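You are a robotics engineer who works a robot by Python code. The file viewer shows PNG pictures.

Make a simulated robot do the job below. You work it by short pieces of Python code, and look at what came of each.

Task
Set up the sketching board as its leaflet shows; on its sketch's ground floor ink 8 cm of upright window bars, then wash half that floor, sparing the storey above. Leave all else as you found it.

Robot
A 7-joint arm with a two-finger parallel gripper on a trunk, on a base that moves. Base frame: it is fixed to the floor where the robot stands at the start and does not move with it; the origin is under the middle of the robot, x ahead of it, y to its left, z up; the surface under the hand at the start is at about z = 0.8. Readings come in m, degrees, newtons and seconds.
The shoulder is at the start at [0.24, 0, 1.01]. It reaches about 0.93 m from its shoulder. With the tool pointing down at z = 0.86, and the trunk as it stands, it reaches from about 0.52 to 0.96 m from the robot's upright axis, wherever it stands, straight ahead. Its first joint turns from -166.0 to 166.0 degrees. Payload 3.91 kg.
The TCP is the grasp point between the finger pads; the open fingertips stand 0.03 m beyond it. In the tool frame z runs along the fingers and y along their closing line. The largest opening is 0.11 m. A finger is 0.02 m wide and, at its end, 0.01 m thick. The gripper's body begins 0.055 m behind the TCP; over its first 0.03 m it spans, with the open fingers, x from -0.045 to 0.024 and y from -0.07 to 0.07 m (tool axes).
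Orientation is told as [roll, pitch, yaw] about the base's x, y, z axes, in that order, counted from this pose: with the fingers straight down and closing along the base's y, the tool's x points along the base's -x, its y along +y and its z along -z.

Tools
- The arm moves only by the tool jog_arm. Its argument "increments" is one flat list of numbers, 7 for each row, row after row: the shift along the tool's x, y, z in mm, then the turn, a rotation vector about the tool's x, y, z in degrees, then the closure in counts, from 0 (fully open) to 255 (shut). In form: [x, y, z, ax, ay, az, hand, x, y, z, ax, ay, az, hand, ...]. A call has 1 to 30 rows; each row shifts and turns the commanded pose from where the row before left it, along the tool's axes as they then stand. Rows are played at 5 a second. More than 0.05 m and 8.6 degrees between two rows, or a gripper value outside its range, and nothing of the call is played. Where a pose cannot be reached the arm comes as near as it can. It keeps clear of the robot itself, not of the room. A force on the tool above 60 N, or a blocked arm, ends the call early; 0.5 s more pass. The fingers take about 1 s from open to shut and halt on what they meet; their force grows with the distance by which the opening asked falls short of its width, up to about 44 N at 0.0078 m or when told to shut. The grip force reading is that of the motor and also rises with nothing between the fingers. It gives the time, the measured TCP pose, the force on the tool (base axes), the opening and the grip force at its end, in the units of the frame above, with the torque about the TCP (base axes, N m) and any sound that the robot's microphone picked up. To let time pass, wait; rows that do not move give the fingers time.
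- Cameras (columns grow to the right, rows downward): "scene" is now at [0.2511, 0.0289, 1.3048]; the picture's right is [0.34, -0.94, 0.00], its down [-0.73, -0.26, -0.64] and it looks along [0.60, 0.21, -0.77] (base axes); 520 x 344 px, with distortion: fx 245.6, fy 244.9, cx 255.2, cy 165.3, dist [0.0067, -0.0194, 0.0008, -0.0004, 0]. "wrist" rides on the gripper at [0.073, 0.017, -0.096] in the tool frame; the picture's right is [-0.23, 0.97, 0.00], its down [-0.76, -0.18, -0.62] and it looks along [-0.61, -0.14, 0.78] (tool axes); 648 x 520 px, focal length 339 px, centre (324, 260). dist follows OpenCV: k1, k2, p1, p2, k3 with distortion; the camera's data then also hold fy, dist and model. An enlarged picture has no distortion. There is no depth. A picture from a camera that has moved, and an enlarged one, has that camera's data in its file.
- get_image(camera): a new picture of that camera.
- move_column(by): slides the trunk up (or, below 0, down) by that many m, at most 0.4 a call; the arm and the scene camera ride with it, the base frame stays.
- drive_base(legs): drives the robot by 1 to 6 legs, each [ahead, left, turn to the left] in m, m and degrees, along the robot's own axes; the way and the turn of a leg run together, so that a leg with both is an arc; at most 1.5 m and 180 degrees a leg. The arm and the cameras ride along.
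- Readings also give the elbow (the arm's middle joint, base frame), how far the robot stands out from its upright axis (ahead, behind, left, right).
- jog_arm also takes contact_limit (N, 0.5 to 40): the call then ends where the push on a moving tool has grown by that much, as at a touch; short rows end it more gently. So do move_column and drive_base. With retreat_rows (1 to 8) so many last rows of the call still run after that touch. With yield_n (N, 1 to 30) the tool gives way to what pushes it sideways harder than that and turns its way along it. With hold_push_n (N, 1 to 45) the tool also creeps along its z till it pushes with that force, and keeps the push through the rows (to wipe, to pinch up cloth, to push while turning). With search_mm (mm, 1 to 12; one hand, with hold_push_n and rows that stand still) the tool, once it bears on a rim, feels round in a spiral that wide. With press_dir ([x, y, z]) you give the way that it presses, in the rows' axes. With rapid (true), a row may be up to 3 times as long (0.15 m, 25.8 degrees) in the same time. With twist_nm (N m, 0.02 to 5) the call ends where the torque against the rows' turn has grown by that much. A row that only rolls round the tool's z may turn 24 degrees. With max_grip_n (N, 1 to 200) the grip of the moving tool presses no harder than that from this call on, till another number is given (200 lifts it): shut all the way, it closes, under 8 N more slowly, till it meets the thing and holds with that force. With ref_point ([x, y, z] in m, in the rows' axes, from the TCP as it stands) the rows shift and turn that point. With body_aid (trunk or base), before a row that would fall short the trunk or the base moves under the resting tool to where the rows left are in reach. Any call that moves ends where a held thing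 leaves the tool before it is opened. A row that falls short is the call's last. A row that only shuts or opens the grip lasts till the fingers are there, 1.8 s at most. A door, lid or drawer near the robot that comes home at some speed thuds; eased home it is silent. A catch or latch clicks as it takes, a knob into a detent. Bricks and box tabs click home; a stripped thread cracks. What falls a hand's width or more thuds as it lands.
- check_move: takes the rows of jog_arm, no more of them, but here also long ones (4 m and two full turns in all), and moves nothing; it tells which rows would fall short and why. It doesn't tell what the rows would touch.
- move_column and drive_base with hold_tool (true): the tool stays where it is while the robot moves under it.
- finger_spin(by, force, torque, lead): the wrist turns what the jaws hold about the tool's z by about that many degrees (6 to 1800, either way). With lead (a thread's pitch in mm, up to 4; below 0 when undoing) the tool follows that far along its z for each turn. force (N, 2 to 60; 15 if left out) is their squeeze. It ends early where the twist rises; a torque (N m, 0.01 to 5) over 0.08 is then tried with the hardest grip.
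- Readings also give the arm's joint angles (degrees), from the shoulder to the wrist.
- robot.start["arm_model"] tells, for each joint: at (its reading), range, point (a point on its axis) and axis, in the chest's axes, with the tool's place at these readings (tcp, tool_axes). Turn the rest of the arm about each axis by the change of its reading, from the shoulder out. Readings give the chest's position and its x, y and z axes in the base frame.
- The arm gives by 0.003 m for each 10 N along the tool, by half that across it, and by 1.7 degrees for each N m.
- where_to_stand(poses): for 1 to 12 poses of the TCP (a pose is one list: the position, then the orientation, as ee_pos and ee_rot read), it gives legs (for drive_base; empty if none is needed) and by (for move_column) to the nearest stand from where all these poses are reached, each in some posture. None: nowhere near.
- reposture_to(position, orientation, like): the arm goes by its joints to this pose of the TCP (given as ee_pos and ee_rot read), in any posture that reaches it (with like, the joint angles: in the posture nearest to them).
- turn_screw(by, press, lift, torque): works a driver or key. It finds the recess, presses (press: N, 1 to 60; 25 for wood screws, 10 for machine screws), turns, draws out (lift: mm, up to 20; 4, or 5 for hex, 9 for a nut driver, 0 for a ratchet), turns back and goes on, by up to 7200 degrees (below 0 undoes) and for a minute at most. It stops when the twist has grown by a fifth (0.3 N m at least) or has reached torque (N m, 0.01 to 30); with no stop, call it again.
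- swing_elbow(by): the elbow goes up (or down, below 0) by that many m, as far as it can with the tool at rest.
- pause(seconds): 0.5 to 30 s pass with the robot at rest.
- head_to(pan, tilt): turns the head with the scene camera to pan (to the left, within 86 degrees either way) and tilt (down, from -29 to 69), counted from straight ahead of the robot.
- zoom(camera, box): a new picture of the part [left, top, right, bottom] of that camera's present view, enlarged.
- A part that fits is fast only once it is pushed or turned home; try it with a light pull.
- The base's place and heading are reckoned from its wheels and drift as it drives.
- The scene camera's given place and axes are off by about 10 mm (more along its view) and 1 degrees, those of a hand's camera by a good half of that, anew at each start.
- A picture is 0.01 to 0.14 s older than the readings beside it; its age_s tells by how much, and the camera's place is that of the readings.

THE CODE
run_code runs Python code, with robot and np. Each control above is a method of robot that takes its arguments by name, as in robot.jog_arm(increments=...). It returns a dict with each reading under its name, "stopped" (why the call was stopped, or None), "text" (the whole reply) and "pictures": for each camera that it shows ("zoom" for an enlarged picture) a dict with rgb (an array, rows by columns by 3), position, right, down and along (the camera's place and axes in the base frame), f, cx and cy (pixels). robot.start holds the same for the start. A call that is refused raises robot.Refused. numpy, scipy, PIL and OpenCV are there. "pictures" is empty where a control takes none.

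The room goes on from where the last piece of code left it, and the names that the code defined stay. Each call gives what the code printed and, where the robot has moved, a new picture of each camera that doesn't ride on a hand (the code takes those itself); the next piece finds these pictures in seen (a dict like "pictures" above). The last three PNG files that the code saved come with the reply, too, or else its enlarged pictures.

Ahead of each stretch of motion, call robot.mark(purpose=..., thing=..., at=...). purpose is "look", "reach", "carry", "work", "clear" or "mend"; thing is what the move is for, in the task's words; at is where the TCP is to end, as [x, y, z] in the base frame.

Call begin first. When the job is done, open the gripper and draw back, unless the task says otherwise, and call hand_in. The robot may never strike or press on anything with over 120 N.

Request:
begin()

```text
The code runs in /workdir/runs/start0.
t: 0.0
ee_pos: [0.6566, 0.1139, 1.02]
ee_rot: [0.0, -0.1, 0.0]
contact_force: [-0.2, 0.6, 0.6]
moment: [0.01, 0.02, -0.01]
finger_gap: 0.1099
grip_force: 0.1
joint angles: [41.7, 106.0, -68.5, 107.4, -67.6, 104.7, -108.3]
elbow: [0.5202, -0.2043, 1.1189]
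trunk travel left (down, up): [-0.525, 0.157]
robot x, y, heading: [0.0012, -0.0013, -0.1]
stands out: [0.703, 0.34, 0.34, 0.34]
chest position: [0.141, 0.0007, 1.0095]
chest axes: [[1.0, 0.0, 0.0], [0.0, 1.0, 0.0], [0.0, 0.0, 1.0]]
head pan, tilt: [19.6, 50.5]
at 0 s; pictures: scene
```

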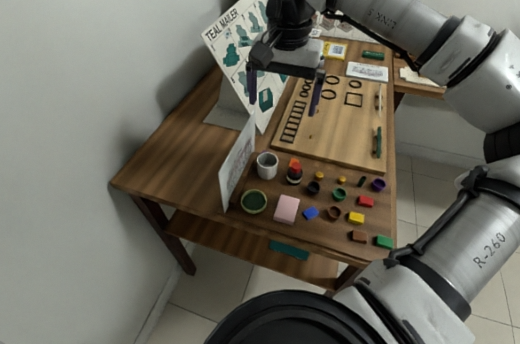

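```python
import numpy as np
from PIL import Image
print(robot.start.keys())
print(robot.start['text'])
print(robot.start['arm_model'])
def save(p,name,scale=1):
    im=Image.fromarray(p['rgb'] if isinstance(p,dict) else p)
    if scale!=1: im=im.resize((int(im.width*scale),int(im.height*scale)),Image.LANCZOS)
    im.save(name)
r=robot.get_image(camera='wrist'); w0=r['pictures']['wrist']; save(w0,'w0.png',1.5)
r=robot.zoom(camera='scene',box=[190,0,420,170]); z1=r['pictures']['zoom']; save(z1,'z1.png'); print(z1['rgb'].shape)
r=robot.zoom(camera='scene',box=[200,110,420,270]); z2=r['pictures']['zoom']; save(z2,'z2.png')
print({k:v for k,v in z2.items() if k!='rgb'})
print({k:v for k,v in w0.items() if k!='rgb'})
```

```text
dict_keys(['stopped', 'text', 't', 'ee_pos', 'ee_rot', 'contact_force', 'moment', 'finger_gap', 'grip_force', 'joint angles', 'elbow', 'trunk travel left (down, up)', 'robot x, y, heading', 'stands out', 'chest position', 'chest axes', 'head pan, tilt', 'pictures', 'arm_model'])
t: 0.0
ee_pos: [0.6566, 0.1139, 1.02]
ee_rot: [0.0, -0.1, 0.0]
contact_force: [-0.2, 0.6, 0.6]
moment: [0.01, 0.02, -0.01]
finger_gap: 0.1099
grip_force: 0.1
joint angles: [41.7, 106.0, -68.5, 107.4, -67.6, 104.7, -108.3]
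elbow: [0.5202, -0.2043, 1.1189]
trunk travel left (down, up): [-0.525, 0.157]
robot x, y, heading: [0.0012, -0.0013, -0.1]
stands out: [0.703, 0.34, 0.34, 0.34]
chest position: [0.141, 0.0007, 1.0095]
chest axes: [[1.0, 0.0, 0.0], [0.0, 1.0, 0.0], [0.0, 0.0, 1.0]]
head pan, tilt: [19.6, 50.5]
{'at': [41.7, 105.97, -68.49, 107.43, -67.63, 104.71, -108.31], 'range': [[-164.0, 164.0], [-66.0, 124.0], [-147.0, 147.0], [2.0, 147.0], [-164.0, 164.0], [-115.0, 115.0], [-172.0, 172.0]], 'point': [[0.1, 0.0, 0.1], [0.1, 0.0, 0.0], [0.1775, -0.0691, 0.0297], [0.3776, -0.2034, 0.1115], [0.4425, -0.1111, 0.1537], [0.5168, 0.1137, 0.2159], [0.5168, 0.1137, 0.1459]], 'axis': [[0.0, 0.0, -1.0], [-0.6653, -0.7466, 0.0], [0.7178, -0.6396, 0.2751], [-0.435, -0.1035, 0.8945], [0.3037, 0.9183, 0.254], [-0.9494, 0.3139, 0.0001], [0.0, 0.0001, -1.0]], 'slides': [False, False, False, False, False, False, False], 'tcp': [0.5168, 0.1137, 0.0109], 'tool_axes': [[-1.0, -0.0002, 0.0], [-0.0002, 1.0, 0.0001], [0.0, 0.0001, -1.0]]}
(347, 520, 3)
{'position': array([0.2511, 0.0289, 1.3048]), 'right': array([ 0.3354, -0.9421,  0.    ]), 'down': array([-0.727 , -0.2589, -0.636 ]), 'along': array([ 0.5991,  0.2133, -0.7717]), 'f': 529.3, 'cx': 141.1, 'cy': 119.9, 'age_s': 0.029}
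{'position': array([0.5844, 0.1309, 1.115 ]), 'right': array([2.275e-01, 9.738e-01, 3.000e-04]), 'down': array([ 0.761 , -0.178 ,  0.6239]), 'along': array([ 0.6077, -0.1417, -0.7815]), 'f': 339.4, 'cx': 324.0, 'cy': 260.0, 'age_s': 0.035}
at 0 s; pictures: w0.png, z1.png, z2.png
```

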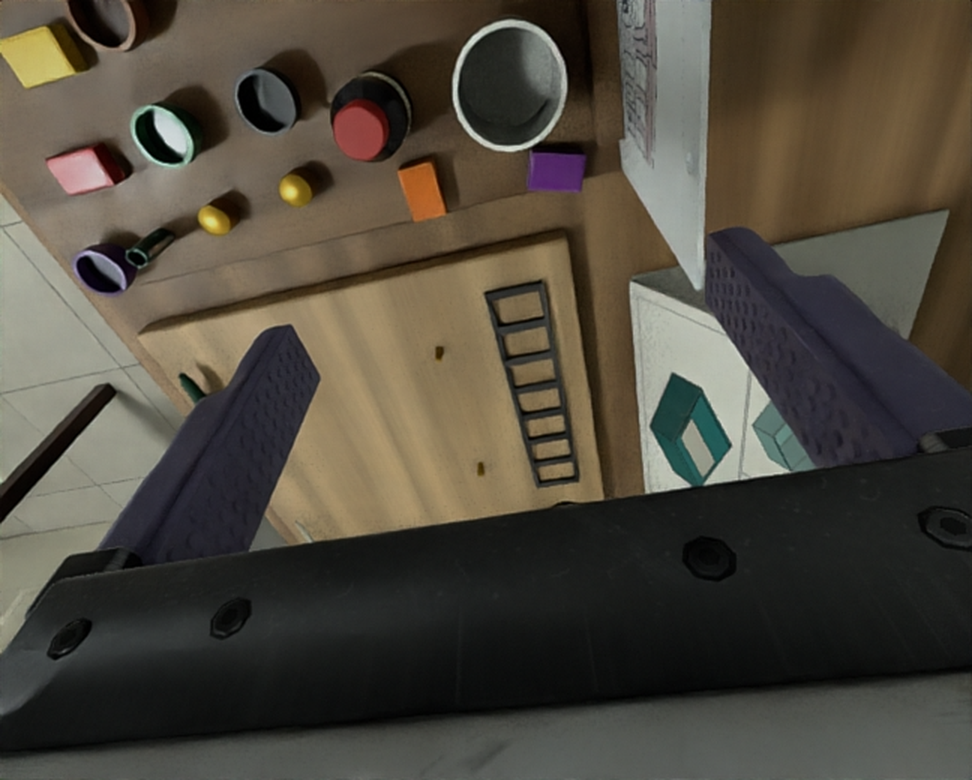

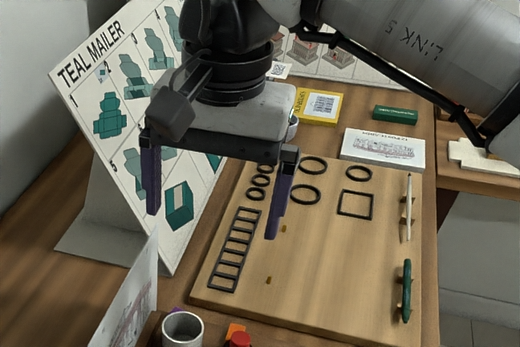

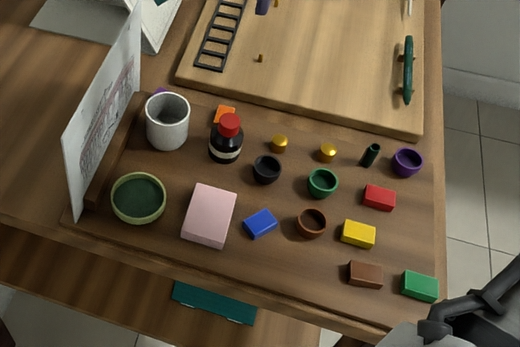

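```python
def Z(box,name,cam='scene',scale=2):
    r=robot.zoom(camera=cam,box=box); p=r['pictures']['zoom']; save(p,name,scale); return p
a=Z([205,105,285,225],'a.png'); b=Z([320,10,410,90],'b.png'); c=Z([270,60,400,180],'c.png')
```

```text
at 0 s; pictures: a.png, b.png, c.png
```

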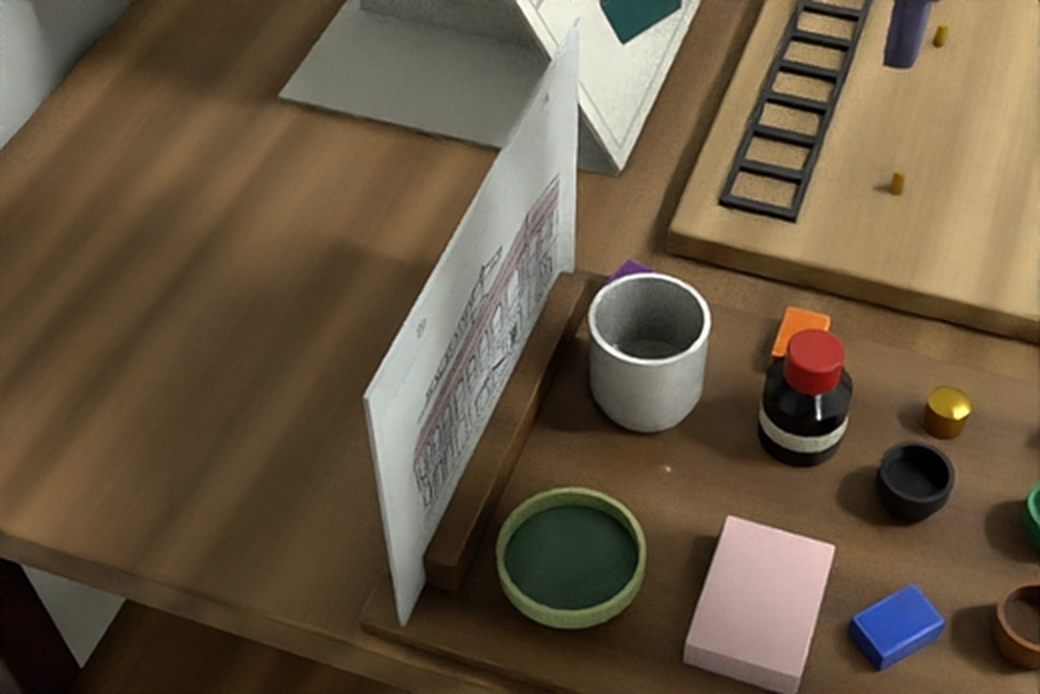

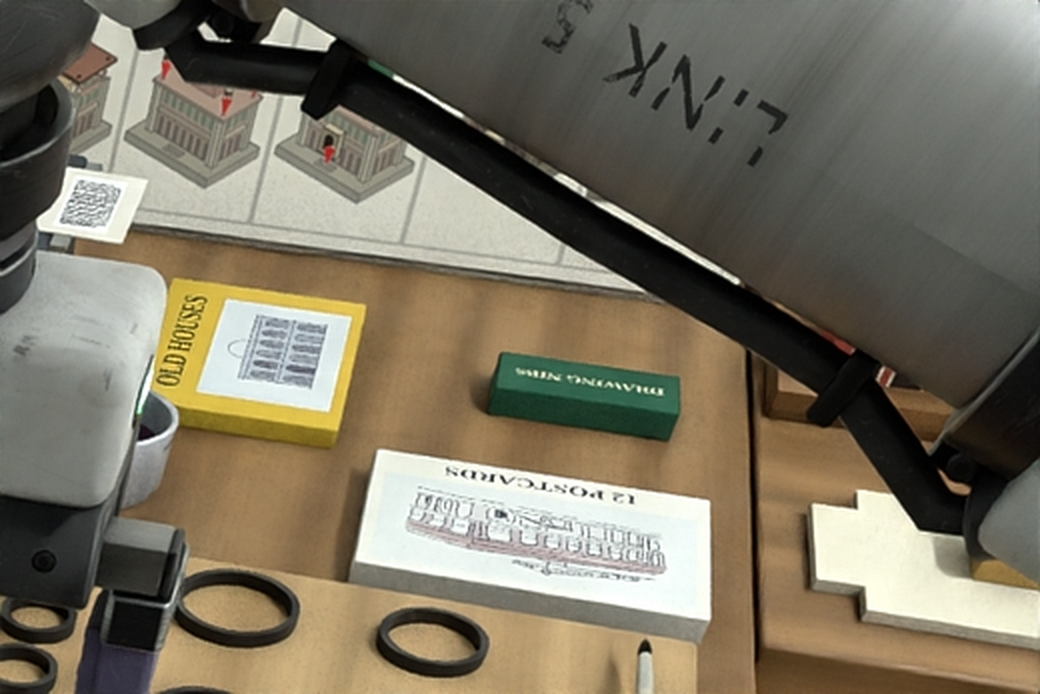

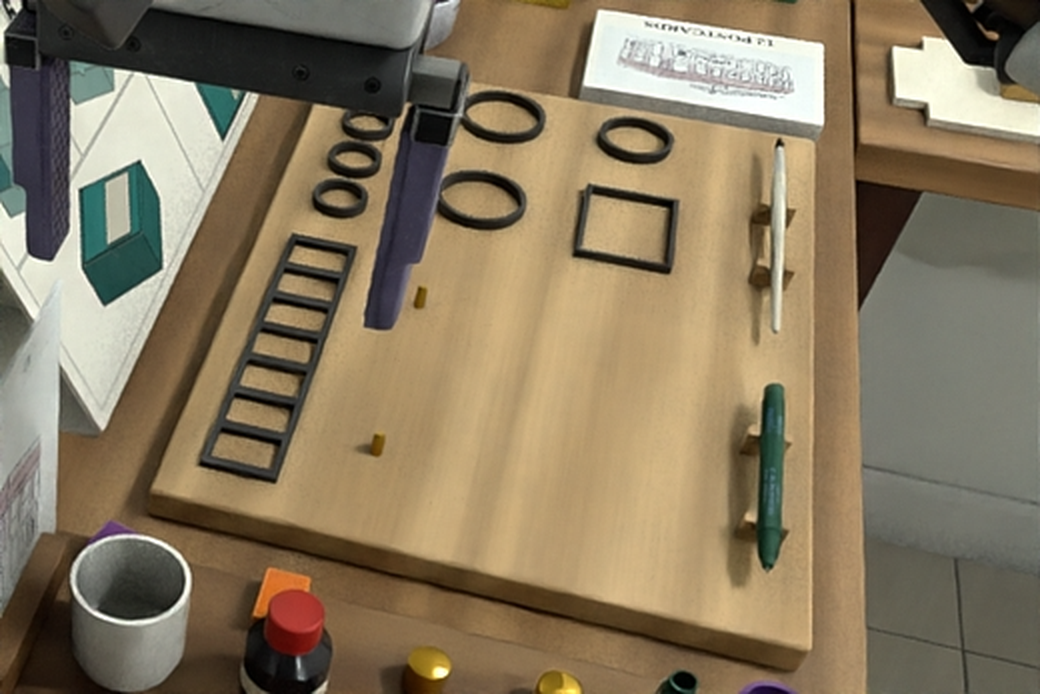

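```python
robot.mark(purpose='look',thing='leaflet of the sketching board',at=[0.6566,0.1139,1.02])
r=robot.head_to(pan=-15,tilt=25)
print(r['text'])
p=robot.get_image(camera='scene')['pictures']['scene']; save(p,'s.png',2)
```

```text
t: 1.4
ee_pos: [0.6566, 0.1139, 1.02]
ee_rot: [0.0, -0.1, 0.0]
contact_force: [-0.4, 1.0, 0.5]
moment: [0.01, -0.01, -0.01]
finger_gap: 0.1099
grip_force: 0.0
joint angles: [41.7, 106.0, -68.5, 107.4, -67.6, 104.7, -108.3]
elbow: [0.5202, -0.2043, 1.1189]
trunk travel left (down, up): [-0.525, 0.157]
robot x, y, heading: [0.0012, -0.0013, -0.1]
stands out: [0.703, 0.34, 0.34, 0.34]
chest position: [0.141, 0.0007, 1.0095]
chest axes: [[1.0, 0.0, 0.0], [0.0, 1.0, 0.0], [0.0, 0.0, 1.0]]
head pan, tilt: [-14.9, 25.0]
at 1 s; pictures: scene, s.png
```

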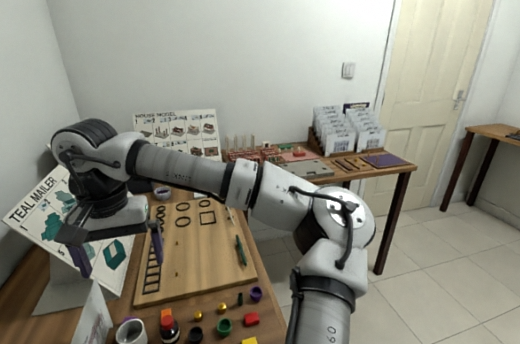

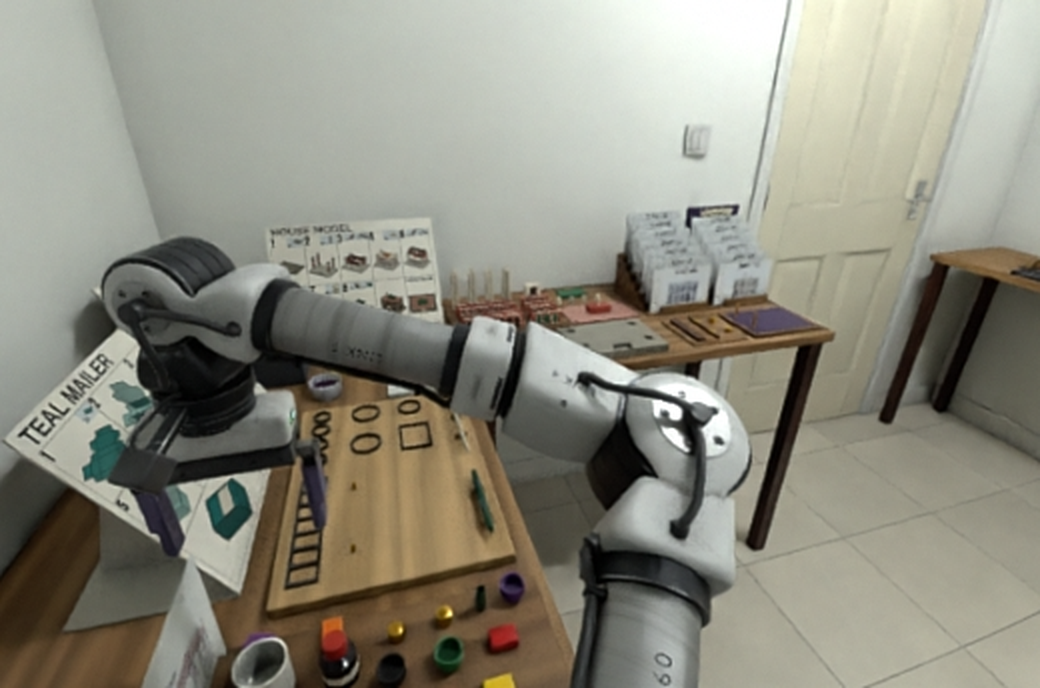

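```python
a=Z([0,100,240,260],'a.png'); b=Z([210,90,420,190],'b.png'); c=Z([120,100,240,200],'c.png')
```

```text
at 1 s; pictures: a.png, b.png, c.png
```

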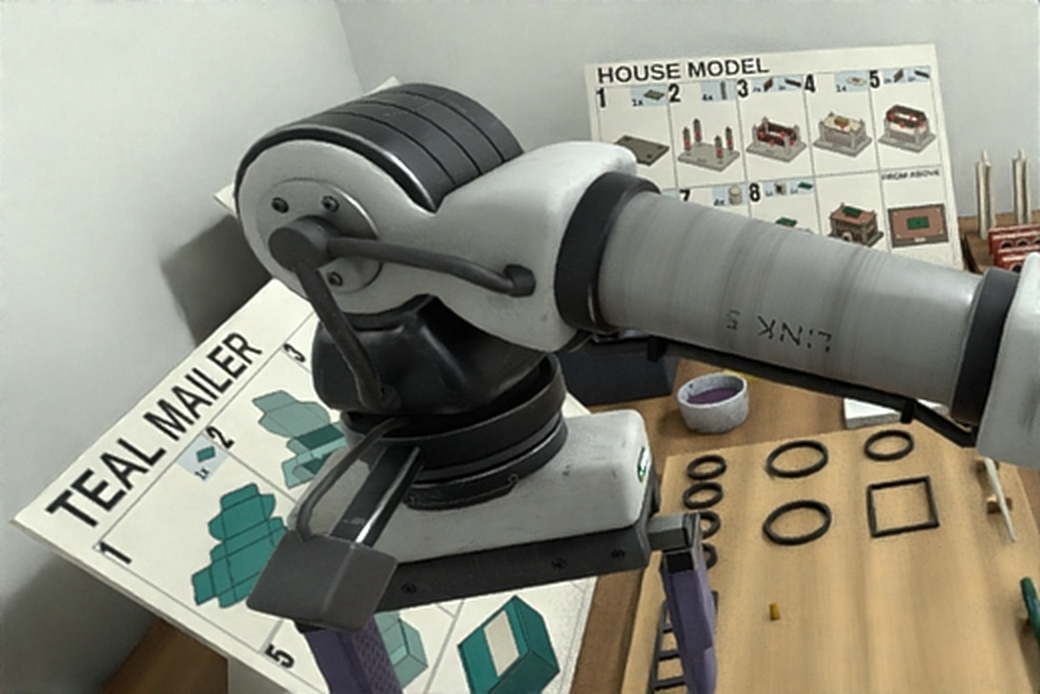

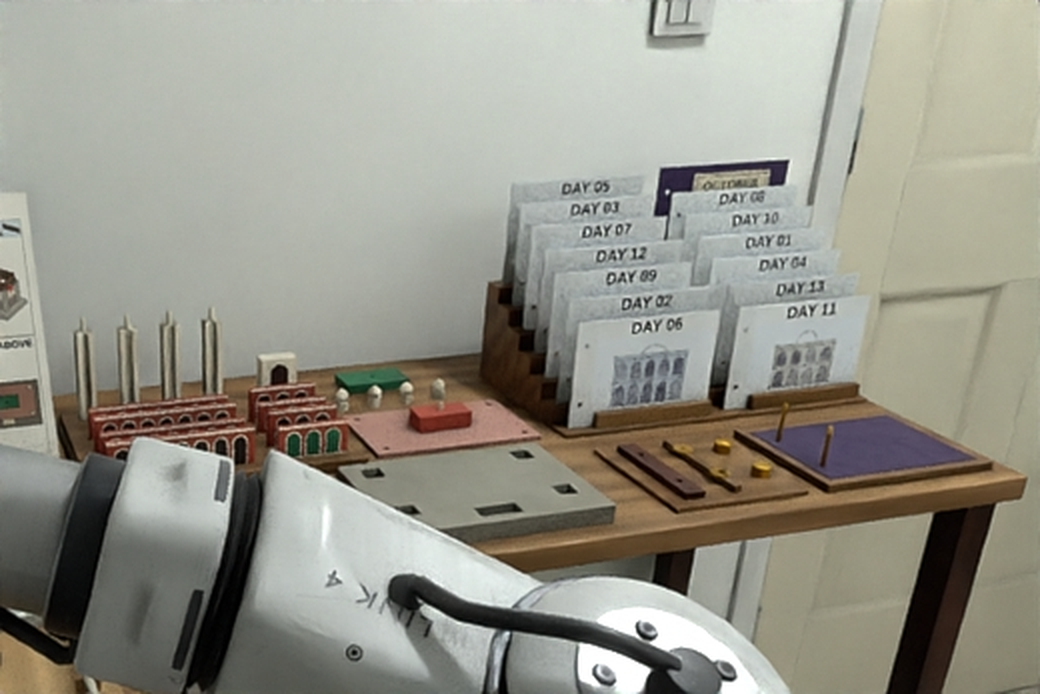

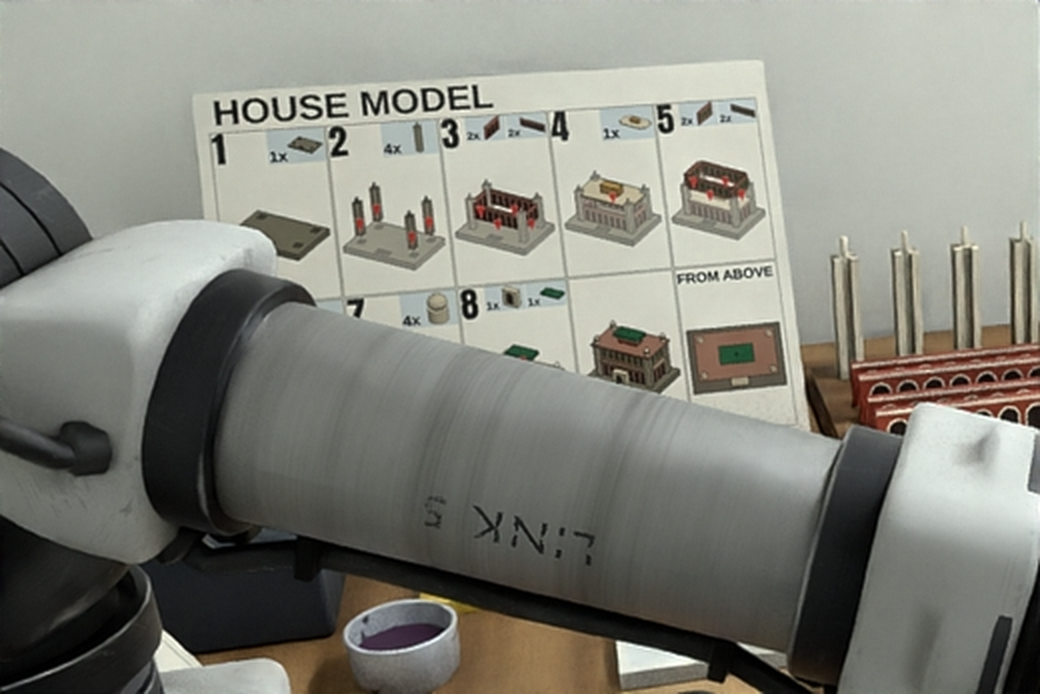

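```python
import cv2
from scipy.spatial.transform import Rotation as Rot
np.set_printoptions(precision=4,suppress=True,linewidth=160)
s0=robot.start['pictures']['scene']; s1=seen['scene']
print({k:v for k,v in s0.items() if k!='rgb'}); print({k:v for k,v in s1.items() if k!='rgb'})
def ray(p,u,v):
    if 'dist' in p and p['dist'] is not None:
        K=np.array([[p['f'],0,p['cx']],[0,p.get('fy',p['f']),p['cy']],[0,0,1]])
        x,y=cv2.undistortPoints(np.array([[[u,v]]],float),K,np.array(p['dist'],float))[0,0]
    else:
        x=(u-p['cx'])/p['f']; y=(v-p['cy'])/p.get('fy',p['f'])
    d=np.array(p['right'])*x+np.array(p['down'])*y+np.array(p['along'])
    return np.array(p['position'],float),d/np.linalg.norm(d)
def onz(p,u,v,z):
    o,d=ray(p,u,v); return o+d*(z-o[2])/d[2]
def proj(p,P):
    q=np.array(P)-p['position']; x=q@p['right']/(q@p['along']); y=q@p['down']/(q@p['along'])
    if 'dist' in p and p['dist'] is not None:
        k1,k2,p1,p2,k3=p['dist']; r2=x*x+y*y; s=1+k1*r2+k2*r2**2+k3*r2**3
        x,y=x*s+2*p1*x*y+p2*(r2+2*x*x), y*s+p1*(r2+2*y*y)+2*p2*x*y
    return np.array([p['cx']+p['f']*x,p['cy']+p.get('fy',p['f'])*y])
def tri(*obs):
    A=np.zeros((3,3));b=np.zeros(3);L=[]
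    for p,u,v in obs:
        o,d=ray(p,u,v); M=np.eye(3)-np.outer(d,d); A+=M;b+=M@o;L.append((o,M))
    X=np.linalg.solve(A,b); return X,[round(float(np.linalg.norm(M@(X-o))),4) for o,M in L]
print('pin1',tri((z1,269,283),(w0,439/1.5,358/1.5)))
print('pin2',tri((z1,284,231),(w0,481/1.5,474/1.5)))
print('boardcorner',tri((z1,188,299),(w0,566/1.5,237/1.5)))
print('red cap',tri((z2,229,121),(w0,361/1.5,131/1.5)))
print('gold',tri((z2,279,141),(w0,295/1.5,190/1.5)))
for n,(u,v) in dict(tabNL=(111,182),tabNR=(395,272),tabR=(394,90),boardNL=(271,145),boardNR=(386,171),boardFR=(389,83)).items(): print(n,onz(s0,u,v,0.79))
for n,(u,v) in dict(t2_FR=(416,167),t2_front=(320,178),t2_L=(245,205),t2back=(380,148),t1R=(285,330),t3=(466,128)).items(): print(n,onz(s1,u,v,0.79))
for n,(u,v) in dict(leg=(378,274),leg3=(443,211),door=(365,215)).items(): print(n,onz(s1,u,v,0))
for n,(u,v) in dict(leg=(190,274),wall=(135,340),wall2=(420,175)).items(): print(n,onz(s0,u,v,0))
```

```text
{'position': array([0.2511, 0.0289, 1.3048]), 'right': array([ 0.3354, -0.9421,  0.    ]), 'down': array([-0.727 , -0.2589, -0.636 ]), 'along': array([ 0.5991,  0.2133, -0.7717]), 'f': 245.6, 'cx': 255.2, 'cy': 165.3, 'fy': 244.9, 'dist': array([ 0.0067, -0.0194,  0.0008, -0.0004,  0.    ]), 'model': 'radial', 'age_s': 0.029}
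{'position': array([ 0.2722, -0.0272,  1.3483]), 'right': array([-0.2571, -0.9664,  0.    ]), 'down': array([-0.4081,  0.1086, -0.9064]), 'along': array([ 0.876 , -0.233 , -0.4223]), 'f': 245.6, 'cx': 255.2, 'cy': 165.3, 'fy': 244.9, 'dist': array([ 0.0067, -0.0194,  0.0008, -0.0004,  0.    ]), 'model': 'radial', 'age_s': 0.035}
pin1 (array([0.7846, 0.0493, 0.8091]), [0.0007, 0.0007])
pin2 (array([0.9132, 0.0502, 0.8073]), [0.002, 0.002])
boardcorner (array([0.7166, 0.1509, 0.8067]), [0.0007, 0.0007])
red cap (array([0.623 , 0.0626, 0.8633]), [0.0019, 0.0019])
gold (array([0.6492, 0.0042, 0.8207]), [0.0014, 0.0014])
tabNL [0.4741 0.5017 0.79  ]
tabNR [ 0.4835 -0.1855  0.79  ]
tabR [ 1.1571 -0.186   0.79  ]
boardNL [0.7387 0.1536 0.79  ]
boardNR [ 0.7493 -0.1639  0.79  ]
boardFR [ 1.1996 -0.1684  0.79  ]
t2_FR [ 1.1909 -1.156   0.79  ]
t2_front [ 1.2086 -0.6011  0.79  ]
t2_L [ 1.0771 -0.1992  0.79  ]
t2back [ 1.4794 -1.1684  0.79  ]
t1R [ 0.5809 -0.1774  0.79  ]
t3 [ 1.6874 -2.1714  0.79  ]
leg [ 1.1981 -1.1203  0.    ]
leg3 [ 1.645  -2.2029  0.    ]
door [ 1.7816 -1.4577  0.    ]
leg [0.4841 0.4602 0.    ]
wall [0.1595 0.5508 0.    ]
wall2 [ 1.5547 -0.6755  0.    ]
at 1 s; pictures: none, as the robot has not moved
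```

```python
print('card top far',tri((z2,141,4),(w0,702/1.5,288/1.5),(s1,188/2,559/2)))
print('card bot far',tri((z2,140,92),(w0,620/1.5,165/1.5)))
for z in (0.92,0.93,0.94,0.95): print(z,onz(z2,61,138,z),onz(z2,141,4,z))
print('bottom near',onz(z2,76,223,0.795))
AM=robot.start['arm_model']
JAT=np.array(AM['at']);JR=np.array(AM['range']);JP=np.array(AM['point']);JA=np.array(AM['axis']);JA/=np.linalg.norm(JA,axis=1)[:,None]
T0=np.eye(4);T0[:3,:3]=np.array(AM['tool_axes']).T;T0[:3,3]=AM['tcp']
R0=np.diag([-1.,1,-1])
def rpy2R(r): return Rot.from_euler('xyz',r,degrees=True).as_matrix()@R0
def R2rpy(R): return Rot.from_matrix(R@R0.T).as_euler('xyz',degrees=True)
def fk(q,full=False):
    T=np.eye(4);pts=[];axs=[]
    for i in range(7):
        pts.append(T[:3,:3]@JP[i]+T[:3,3]);axs.append(T[:3,:3]@JA[i])
        R=Rot.from_rotvec(JA[i]*np.radians(q[i]-JAT[i])).as_matrix();E=np.eye(4);E[:3,:3]=R;E[:3,3]=JP[i]-R@JP[i];T=T@E
    T=T@T0
    return (T,np.array(pts),np.array(axs)) if full else T
def chestT(x,y,h,z=1.0095):
    T=np.eye(4);T[:3,:3]=Rot.from_euler('z',h,degrees=True).as_matrix();T[:3,3]=np.array([x,y,z])+T[:3,:3]@np.array([0.14,0,0]);return T
def ik(P,R,C,q0,it=100):
    Tt=np.eye(4);Tt[:3,:3]=R;Tt[:3,3]=P;Tt=np.linalg.inv(C)@Tt;q=np.array(q0,float)
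    for k in range(it):
        T,pts,axs=fk(q,True)
        e=np.r_[Tt[:3,3]-T[:3,3],0.3*Rot.from_matrix(Tt[:3,:3]@T[:3,:3].T).as_rotvec()]
        if np.linalg.norm(e)<2e-4: break
        J=np.vstack([np.cross(axs,T[:3,3]-pts).T,0.3*axs.T])
        m=np.minimum(q-JR[:,0],JR[:,1]-q);W=np.clip(m/25,0.02,1)
        Jw=J*W;dq=W*(Jw.T@np.linalg.solve(Jw@Jw.T+1e-5*np.eye(6),e))
        dq=np.degrees(dq);dq*=min(1,15/np.abs(dq).max());q=np.clip(q+dq,JR[:,0],JR[:,1])
    T,pts,axs=fk(q,True)
    return q,np.linalg.norm(e),(C[:3,:3]@pts[3]+C[:3,3])
print(fk(JAT)); print(fk([0,90,0,0,0,0,0],True)[1])
```

```text
card top far (array([0.6903, 0.1899, 0.9378]), [0.0043, 0.0018, 0.0043])
card bot far (array([0.6819, 0.1857, 0.8051]), [0.0019, 0.0019])
0.92 [0.505  0.1972 0.92  ] [0.7124 0.1933 0.92  ]
0.93 [0.4984 0.1928 0.93  ] [0.7004 0.189  0.93  ]
0.94 [0.4918 0.1884 0.94  ] [0.6885 0.1847 0.94  ]
0.95 [0.4852 0.1841 0.95  ] [0.6765 0.1805 0.95  ]
bottom near [0.488  0.1876 0.795 ]
[[-1.     -0.0002  0.      0.5168]
 [-0.0002  1.      0.0001  0.1137]
 [ 0.      0.0001 -1.      0.0109]
 [ 0.      0.      0.      1.    ]]
[[ 0.1     0.      0.1   ]
 [ 0.1     0.      0.    ]
 [ 0.208  -0.     -0.    ]
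 [ 0.46   -0.0001  0.0353]
 [ 0.5752 -0.      0.    ]
 [ 0.82   -0.0001 -0.    ]
 [ 0.89   -0.0001 -0.    ]]
at 1 s; pictures: none, as the robot has not moved
```

```python
robot.mark(purpose='look',thing='leaflet of the sketching board',at=[0.6566,0.1139,1.02])
r=robot.move_column(by=0.15,hold_tool=True)
print(r['text'])
s2=robot.get_image(camera='scene')['pictures']['scene']; save(s2,'s.png',2)
a=Z([10,140,160,260],'a.png')
```

```text
t: 4.1
ee_pos: [0.6565, 0.113, 1.0198]
ee_rot: [0.0, -0.1, 0.0]
contact_force: [0.6, 0.1, 0.5]
moment: [0.0, 0.01, 0.0]
finger_gap: 0.1099
grip_force: 0.2
joint angles: [43.6, 95.4, -83.0, 116.8, -82.0, 93.8, -106.2]
elbow: [0.5228, -0.2213, 1.1998]
trunk travel left (down, up): [-0.675, 0.007]
robot x, y, heading: [0.0012, -0.0013, -0.1]
stands out: [0.702, 0.34, 0.34, 0.34]
chest position: [0.1399, -0.0004, 1.1586]
chest axes: [[1.0, 0.0, 0.0001], [0.0, 1.0, 0.0], [-0.0001, 0.0, 1.0]]
head pan, tilt: [-14.9, 25.0]
at 4 s; pictures: scene, s.png, a.png
```

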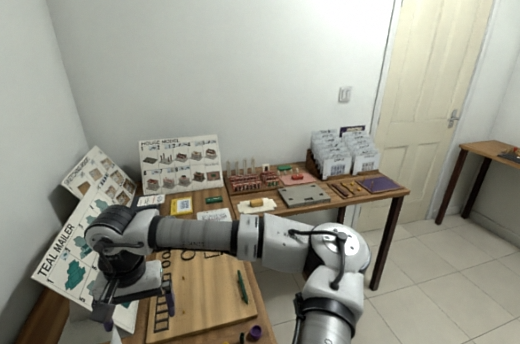

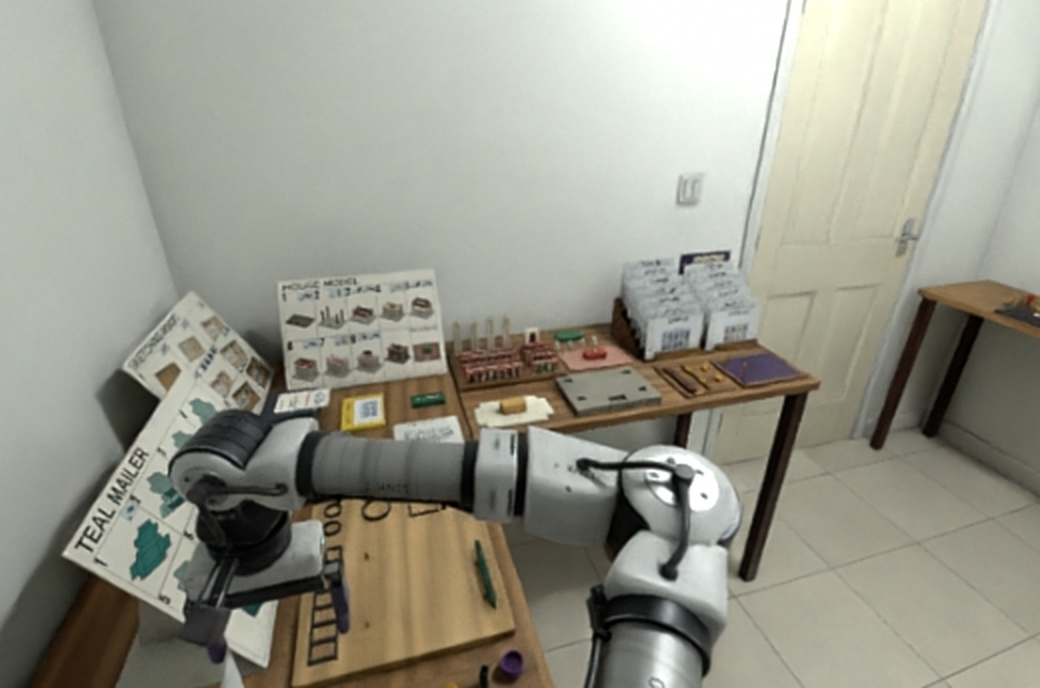

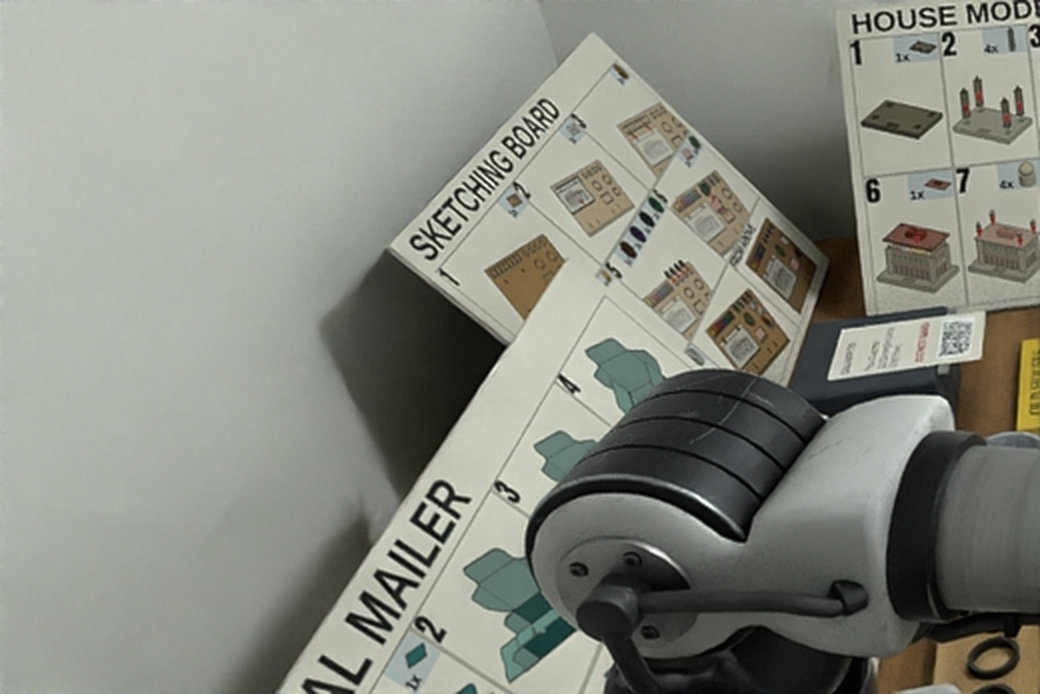

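```python
def multi(box,n=6,cam='scene'):
    ps=[robot.zoom(camera=cam,box=box)['pictures']['zoom'] for i in range(n)]
    p=dict(ps[0]); p['rgb']=np.mean([x['rgb'].astype(float) for x in ps],0).round().astype(np.uint8); return p
a=multi([58,142,145,200]); save(a,'a.png',2.5); print(a['f'],a['rgb'].shape)
b=multi([58,160,145,218]); save(b,'b.png',2.5)
```

```text
1454.6 (347, 520, 3)
at 4 s; pictures: a.png, b.png
```

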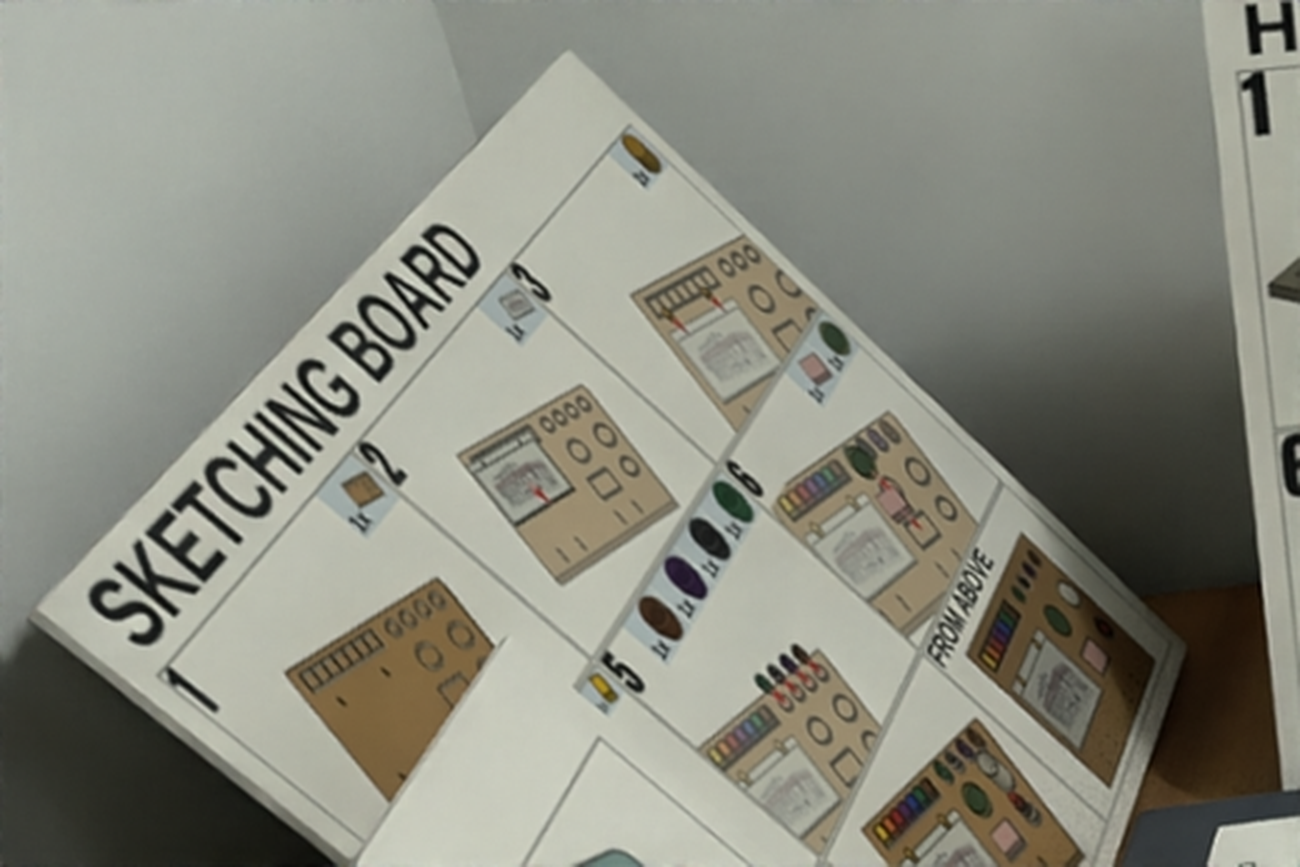

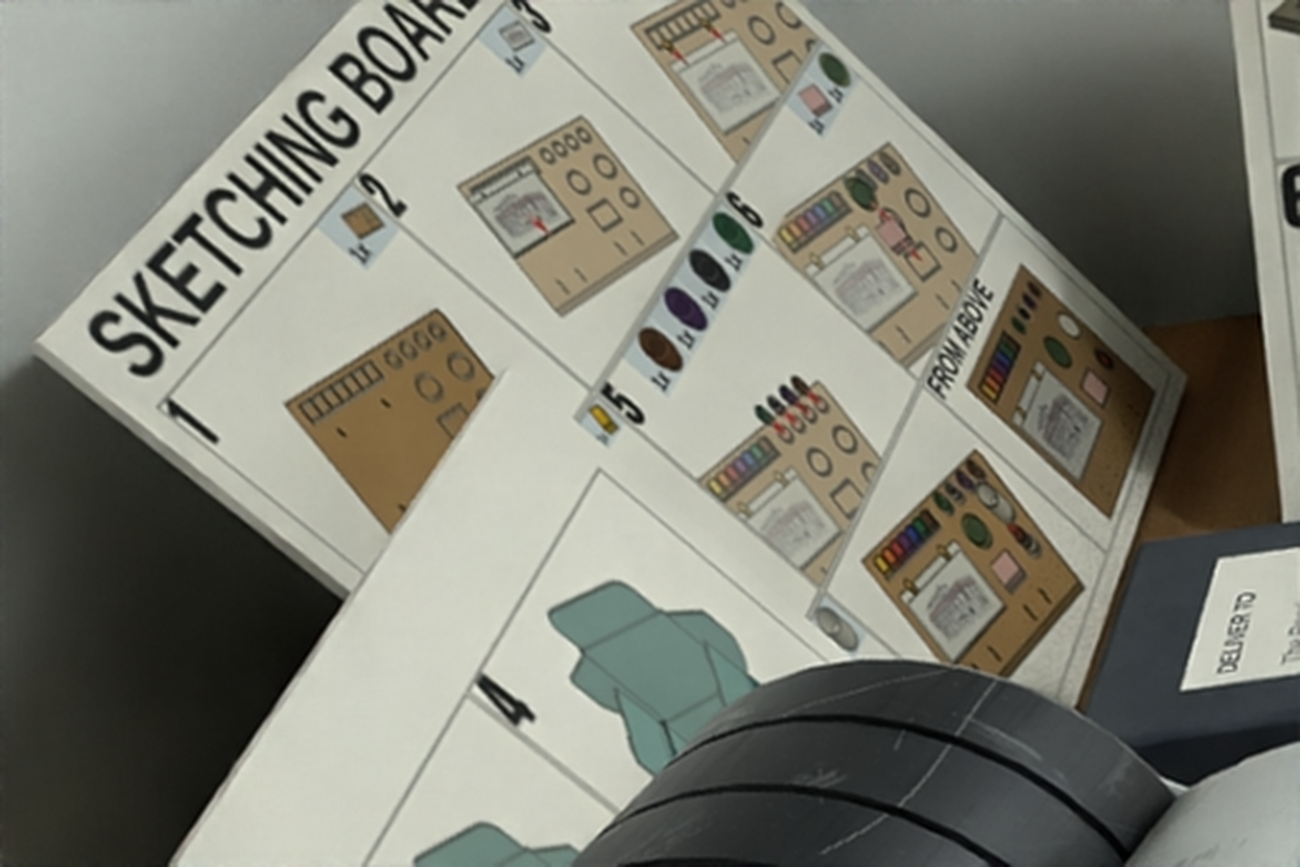

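```python
from scipy.spatial.transform import Slerp
def Rx(a):return Rot.from_euler('x',a,degrees=True).as_matrix()
def Ry(a):return Rot.from_euler('y',a,degrees=True).as_matrix()
def Rz(a):return Rot.from_euler('z',a,degrees=True).as_matrix()
def interp(P0,Ra,P1,Rb,n):
    s=Slerp([0,1],Rot.from_matrix([Ra,Rb]));return [(np.array(P0)+(np.array(P1)-P0)*t,s(t).as_matrix()) for t in np.linspace(0,1,n+1)[1:]]
def simpath(C,q,poses,verbose=True,n=10):
    T=C@fk(q);P,R=T[:3,3],T[:3,:3];worst=0;mm=999;out=[]
    for P1,R1 in poses:
        for p_,r_ in interp(P,R,P1,R1,n):
            q,e,el=ik(p_,r_,C,q);worst=max(worst,e);mm=min(mm,np.minimum(q-JR[:,0],JR[:,1]-q).min())
        P,R=np.array(P1),R1;out.append((q.round(0),el.round(2),round(e,4)))
    if verbose:
        for o in out:print('   ',*o)
    return worst,mm,q
qn=np.array(r['joint angles'])
Rpick=Ry(-90)@R0; Rplace=Ry(23)@Rx(-90)@Rpick
print(Rpick,Rplace)
for st in [(0.05,-0.3,20),(0.1,-0.45,30),(0.15,-0.5,45),(0.3,-0.6,60),(0.45,-0.6,80)]:
  for flip in (0,180):
    C=chestT(*st,z=1.1586); F=Rz(flip)
    print(st,flip); print(simpath(C,qn,[([0.43,0.187,0.90],Rpick@F),([0.485,0.187,0.90],Rpick@F),([0.5,0.15,1.0],Rpick@F),([0.765,0.02,0.885],Rplace@F)])[:2])
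```

```text
[[-0.  0.  1.]
 [ 0.  1.  0.]
 [-1.  0. -0.]] [[-0.     -0.3907  0.9205]
 [-1.      0.     -0.    ]
 [-0.     -0.9205 -0.3907]]
(0.05, -0.3, 20) 0
    [ -49.  105. -147.  108. -104.  115.   -6.] [0.39 0.12 1.22] 0.0389
    [ -40.  104. -147.  108. -113.  115.  -10.] [0.44 0.1  1.22] 0.0329
    [ -36.  121. -147.  124. -109.  115.  -10.] [0.44 0.06 1.32] 0.0069
    [  16.  112. -145.  118. -152.   82. -120.] [ 0.62 -0.17  1.27] 0.0
(np.float64(0.038909752015351365), np.float64(0.0))
(0.05, -0.3, 20) 180
    [ -50.  105. -147.  109. -102.  115. -172.] [0.38 0.12 1.22] 0.0813
    [ -43.  105. -147.  110. -109.  115. -172.] [0.42 0.11 1.23] 0.0979
    [ -39.  121. -147.  126. -106.  115. -172.] [0.43 0.07 1.32] 0.0867
    [ -37.  124. -147.  147. -127.   47. -172.] [0.43 0.06 1.34] 0.6713
(np.float64(0.67133315878534), np.float64(0.0))
(0.1, -0.45, 30) 0
    [ -46.   99. -147.   84. -109.  115.  -24.] [0.38 0.02 1.19] 0.0172
    [ -39.   99. -147.   85. -116.  115.  -26.] [0.42 0.01 1.18] 0.0023
    [ -35.  116. -147.  102. -109.  115.  -24.] [ 0.43 -0.02  1.29] 0.0001
    [   8.  111. -144.  108. -138.   83. -121.] [ 0.62 -0.18  1.26] 0.0
(np.float64(0.017211786910783566), np.float64(0.0))
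(0.1, -0.45, 30) 180
    [ -48.  102. -147.   90. -103.  115. -172.] [0.37 0.02 1.2 ] 0.1491
    [ -42.  103. -147.   91. -108.  112. -172.] [0.4  0.02 1.21] 0.1625
    [ -38.  118. -147.  107. -104.  112. -172.] [ 0.41 -0.01  1.3 ] 0.1541
    [ -28.  124. -147.  142. -119.   50. -172.] [ 0.46 -0.05  1.34] 0.6509
(np.float64(0.6509269491021006), np.float64(0.0))
(0.15, -0.5, 45) 0
    [ -32.   99. -147.   83. -108.  115.  -24.] [0.38 0.03 1.19] 0.0201
    [ -25.   99. -147.   85. -114.  115.  -26.] [0.42 0.02 1.19] 0.0056
    [ -21.  116. -147.  102. -108.  115.  -24.] [ 0.44 -0.01  1.29] 0.0
    [  22.  111. -144.  109. -137.   84. -120.] [ 0.63 -0.18  1.26] 0.0
(np.float64(0.020068995121296163), np.float64(0.0))
(0.15, -0.5, 45) 180
    [ -34.  102. -147.   89. -102.  115. -172.] [0.37 0.03 1.2 ] 0.1474
    [ -29.  103. -147.   91. -107.  112. -172.] [0.4  0.02 1.21] 0.1595
    [ -25.  118. -147.  107. -103.  113. -172.] [ 0.42 -0.01  1.3 ] 0.1507
    [ -13.  124. -147.  141. -118.   51. -172.] [ 0.47 -0.05  1.34] 0.6402
(np.float64(0.6401808885830981), np.float64(0.0))
(0.3, -0.6, 60) 0
    [ -32.   92. -147.   58. -106.  115.  -37.] [ 0.39 -0.03  1.14] 0.0251
    [ -26.   93. -147.   63. -110.  115.  -36.] [ 0.43 -0.03  1.15] 0.0103
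    [ -21.  111. -147.   85. -102.  115.  -31.] [ 0.45 -0.05  1.26] 0.0216
    [  22.  111. -144.  108. -124.   90. -116.] [ 0.68 -0.16  1.26] 0.0
(np.float64(0.025120674214557524), np.float64(0.0))
(0.3, -0.6, 60) 180
    [ -31.   97. -147.   72.  -98.  115. -172.] [ 0.39 -0.03  1.18] 0.1904
    [ -26.   98. -147.   76. -102.  114. -172.] [ 0.43 -0.03  1.18] 0.1903
    [ -22.  113. -147.   92.  -97.  115. -172.] [ 0.45 -0.05  1.27] 0.1787
    [  -2.  124. -147.  132. -111.   59. -172.] [ 0.55 -0.1   1.34] 0.5949
(np.float64(0.594912731034473), np.float64(0.0))
(0.45, -0.6, 80) 0
    [ -20.   93. -147.   59.  -97.  115.  -33.] [ 0.41 -0.01  1.14] 0.0536
    [ -13.   95. -147.   66. -100.  115.  -30.] [ 0.45 -0.    1.16] 0.0399
    [ -10.  113. -147.   87.  -92.  115.  -26.] [ 0.47 -0.02  1.27] 0.0472
    [  37.  112. -143.  117. -119.   96. -107.] [ 0.73 -0.11  1.27] 0.0
(np.float64(0.05357797661076656), np.float64(0.0))
(0.45, -0.6, 80) 180
    [ -18.   97. -147.   71.  -90.  115. -172.] [ 0.42 -0.01  1.17] 0.1766
    [ -12.   98. -147.   76.  -94.  115. -172.] [ 0.46 -0.    1.18] 0.1701
    [  -9.  113. -147.   93.  -88.  115. -172.] [ 0.48 -0.02  1.27] 0.1582
    [  13.  124. -147.  136. -108.   67. -172.] [ 0.6  -0.07  1.34] 0.535
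(np.float64(0.5349869450171949), np.float64(0.0))
at 4 s; pictures: none, as the robot has not moved
```

```python
print('mailer BL',tri((s0,262,133),(s1,243/2,596/2),(s2,268/2,668/2)))
print('mailer TL',tri((s0,202,35),(s1,5/2,442/2),(s2,62/2,555/2)))
for st in [(-0.1,-0.2,10),(-0.1,-0.3,20),(0.0,-0.3,20),(0.0,-0.4,30),(0.1,-0.45,35),(0.15,-0.5,45)]:
  for al in (60,70,80):
    C=chestT(*st,z=1.1586); Rp=Ry(-al)@R0; Rpl=Ry(23)@Rx(-90)@Rp
    G=np.array([0.49,0.187,0.91])
    w,m,q=simpath(C,qn,[(G-0.05*Rp[:,2],Rp),(G,Rp),(G+[0.0,0,0.04],Rp),([0.6,0.1,1.02],Rx(-45)@Rp),([0.765,0.02,0.885],Rpl)],verbose=False,n=6)
    print(st,al,round(w,4),round(m,1),q.round(0))
```

```text
mailer BL (array([0.7256, 0.1753, 0.8354]), [0.0056, 0.0062, 0.0014])
mailer TL (array([0.7357, 0.3264, 1.0733]), [0.0028, 0.0029, 0.0029])
(-0.1, -0.2, 10) 60 0.0002 7.3 [   9.  100. -136.   84. -136.   87. -146.]
(-0.1, -0.2, 10) 70 0.0001 3.6 [  15.  101. -134.   92. -145.   81. -145.]
(-0.1, -0.2, 10) 80 0.0001 2.1 [  16.  105. -139.   97. -151.   72. -138.]
(-0.1, -0.3, 20) 60 0.0002 9.6 [  10.   97. -136.   73. -132.   86. -150.]
(-0.1, -0.3, 20) 70 0.0002 5.4 [  15.  100. -136.   82. -139.   80. -146.]
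(-0.1, -0.3, 20) 80 0.0001 2.9 [  20.  102. -137.   89. -147.   72. -142.]
(0.0, -0.3, 20) 60 0.0002 4.9 [  11.  101. -135.   93. -129.   98. -138.]
(0.0, -0.3, 20) 70 0.0001 3.9 [  16.  103. -135.  100. -138.   92. -136.]
(0.0, -0.3, 20) 80 0.0001 2.5 [  16.  108. -141.  106. -143.   82. -130.]
(0.0, -0.4, 30) 60 0.0002 6.7 [  13.   98. -135.   79. -126.   96. -144.]
(0.0, -0.4, 30) 70 0.0002 5.0 [  18.  100. -135.   88. -134.   90. -141.]
(0.0, -0.4, 30) 80 0.0001 3.2 [  21.  104. -137.   95. -141.   82. -137.]
(0.1, -0.45, 35) 60 0.0002 4.4 [  12.  100. -135.   87. -119.  103. -135.]
(0.1, -0.45, 35) 70 0.0001 3.9 [  16.  102. -134.   96. -128.   99. -133.]
(0.1, -0.45, 35) 80 0.0001 2.9 [  17.  106. -138.  103. -133.   90. -128.]
(0.15, -0.5, 45) 60 0.0002 4.2 [  18.  100. -135.   87. -117.  104. -134.]
(0.15, -0.5, 45) 70 0.0001 3.8 [  22.  102. -134.   95. -125.  100. -132.]
(0.15, -0.5, 45) 80 0.0001 2.9 [  23.  107. -139.  103. -130.   92. -127.]
at 4 s; pictures: none, as the robot has not moved
```

```python
def leg_to(cur,x,y,h):
    th=np.radians(h-cur[2]); d=Rz(-cur[2])[:2,:2]@np.array([x-cur[0],y-cur[1]])
    if abs(th)<1e-4: return [float(d[0]),float(d[1]),0.0]
    V=np.array([[np.sin(th),-(1-np.cos(th))],[1-np.cos(th),np.sin(th)]])/th
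    a=np.linalg.solve(V,d); return [float(a[0]),float(a[1]),float(np.degrees(th))]
def brief(r):
    global cur
    cur=r
    print('t',r['t'],'stop',r['stopped'],'| pos',r['ee_pos'],'rot',r['ee_rot'],'F',r['contact_force'],'M',r['moment'],'gap',r['finger_gap'],'grip',r['grip_force'],'\n   q',r['joint angles'],'elbow',r['elbow'],'chest',r['chest position'])
    known=('t:','ee_','contact_force','moment','finger_gap','grip_force','joint ang','elbow','trunk travel','robot x','stands out','chest','head pan')
    for l in r['text'].split('\n'):
        if l.strip() and not l.startswith(known): print('   >>',l)
L=leg_to(r['robot x, y, heading'],0.09,-0.45,35); print(L)
robot.mark(purpose='reach',thing='sketch card',at=[0.56,0.02,1.02])
r=robot.drive_base(legs=[L]); brief(r); print(r['robot x, y, heading'])
r=robot.head_to(pan=8,tilt=46); brief(r)
s3=robot.get_image(camera='scene')['pictures']['scene']; save(s3,'s.png',2)
w1=robot.get_image(camera='wrist')['pictures']['wrist']; save(w1,'w.png',1.5)
```

```text
[-0.05062783331088871, -0.46186762758711525, 35.1]
t 8.4 stop None | pos [0.5618, 0.022, 1.0217] rot [0.0, 0.1, 34.7] F [0.1, 0.8, 0.2] M [0.0, -0.04, 0.01] gap 0.1099 grip 0.1 
   q [43.5, 95.5, -82.9, 116.8, -81.9, 93.8, -106.2] elbow [0.6443, -0.3297, 1.1957] chest [0.2018, -0.365, 1.1577]
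[0.0841, -0.4444, 34.9]
t 9.7 stop None | pos [0.5621, 0.0216, 1.0217] rot [0.0, 0.1, 34.7] F [0.8, 0.3, 0.5] M [-0.02, 0.03, 0.0] gap 0.1099 grip 0.0 
   q [43.5, 95.5, -82.9, 116.8, -81.9, 93.8, -106.2] elbow [0.6443, -0.3297, 1.1957] chest [0.2021, -0.3654, 1.1577]
at 10 s; pictures: scene, s.png, w.png
```

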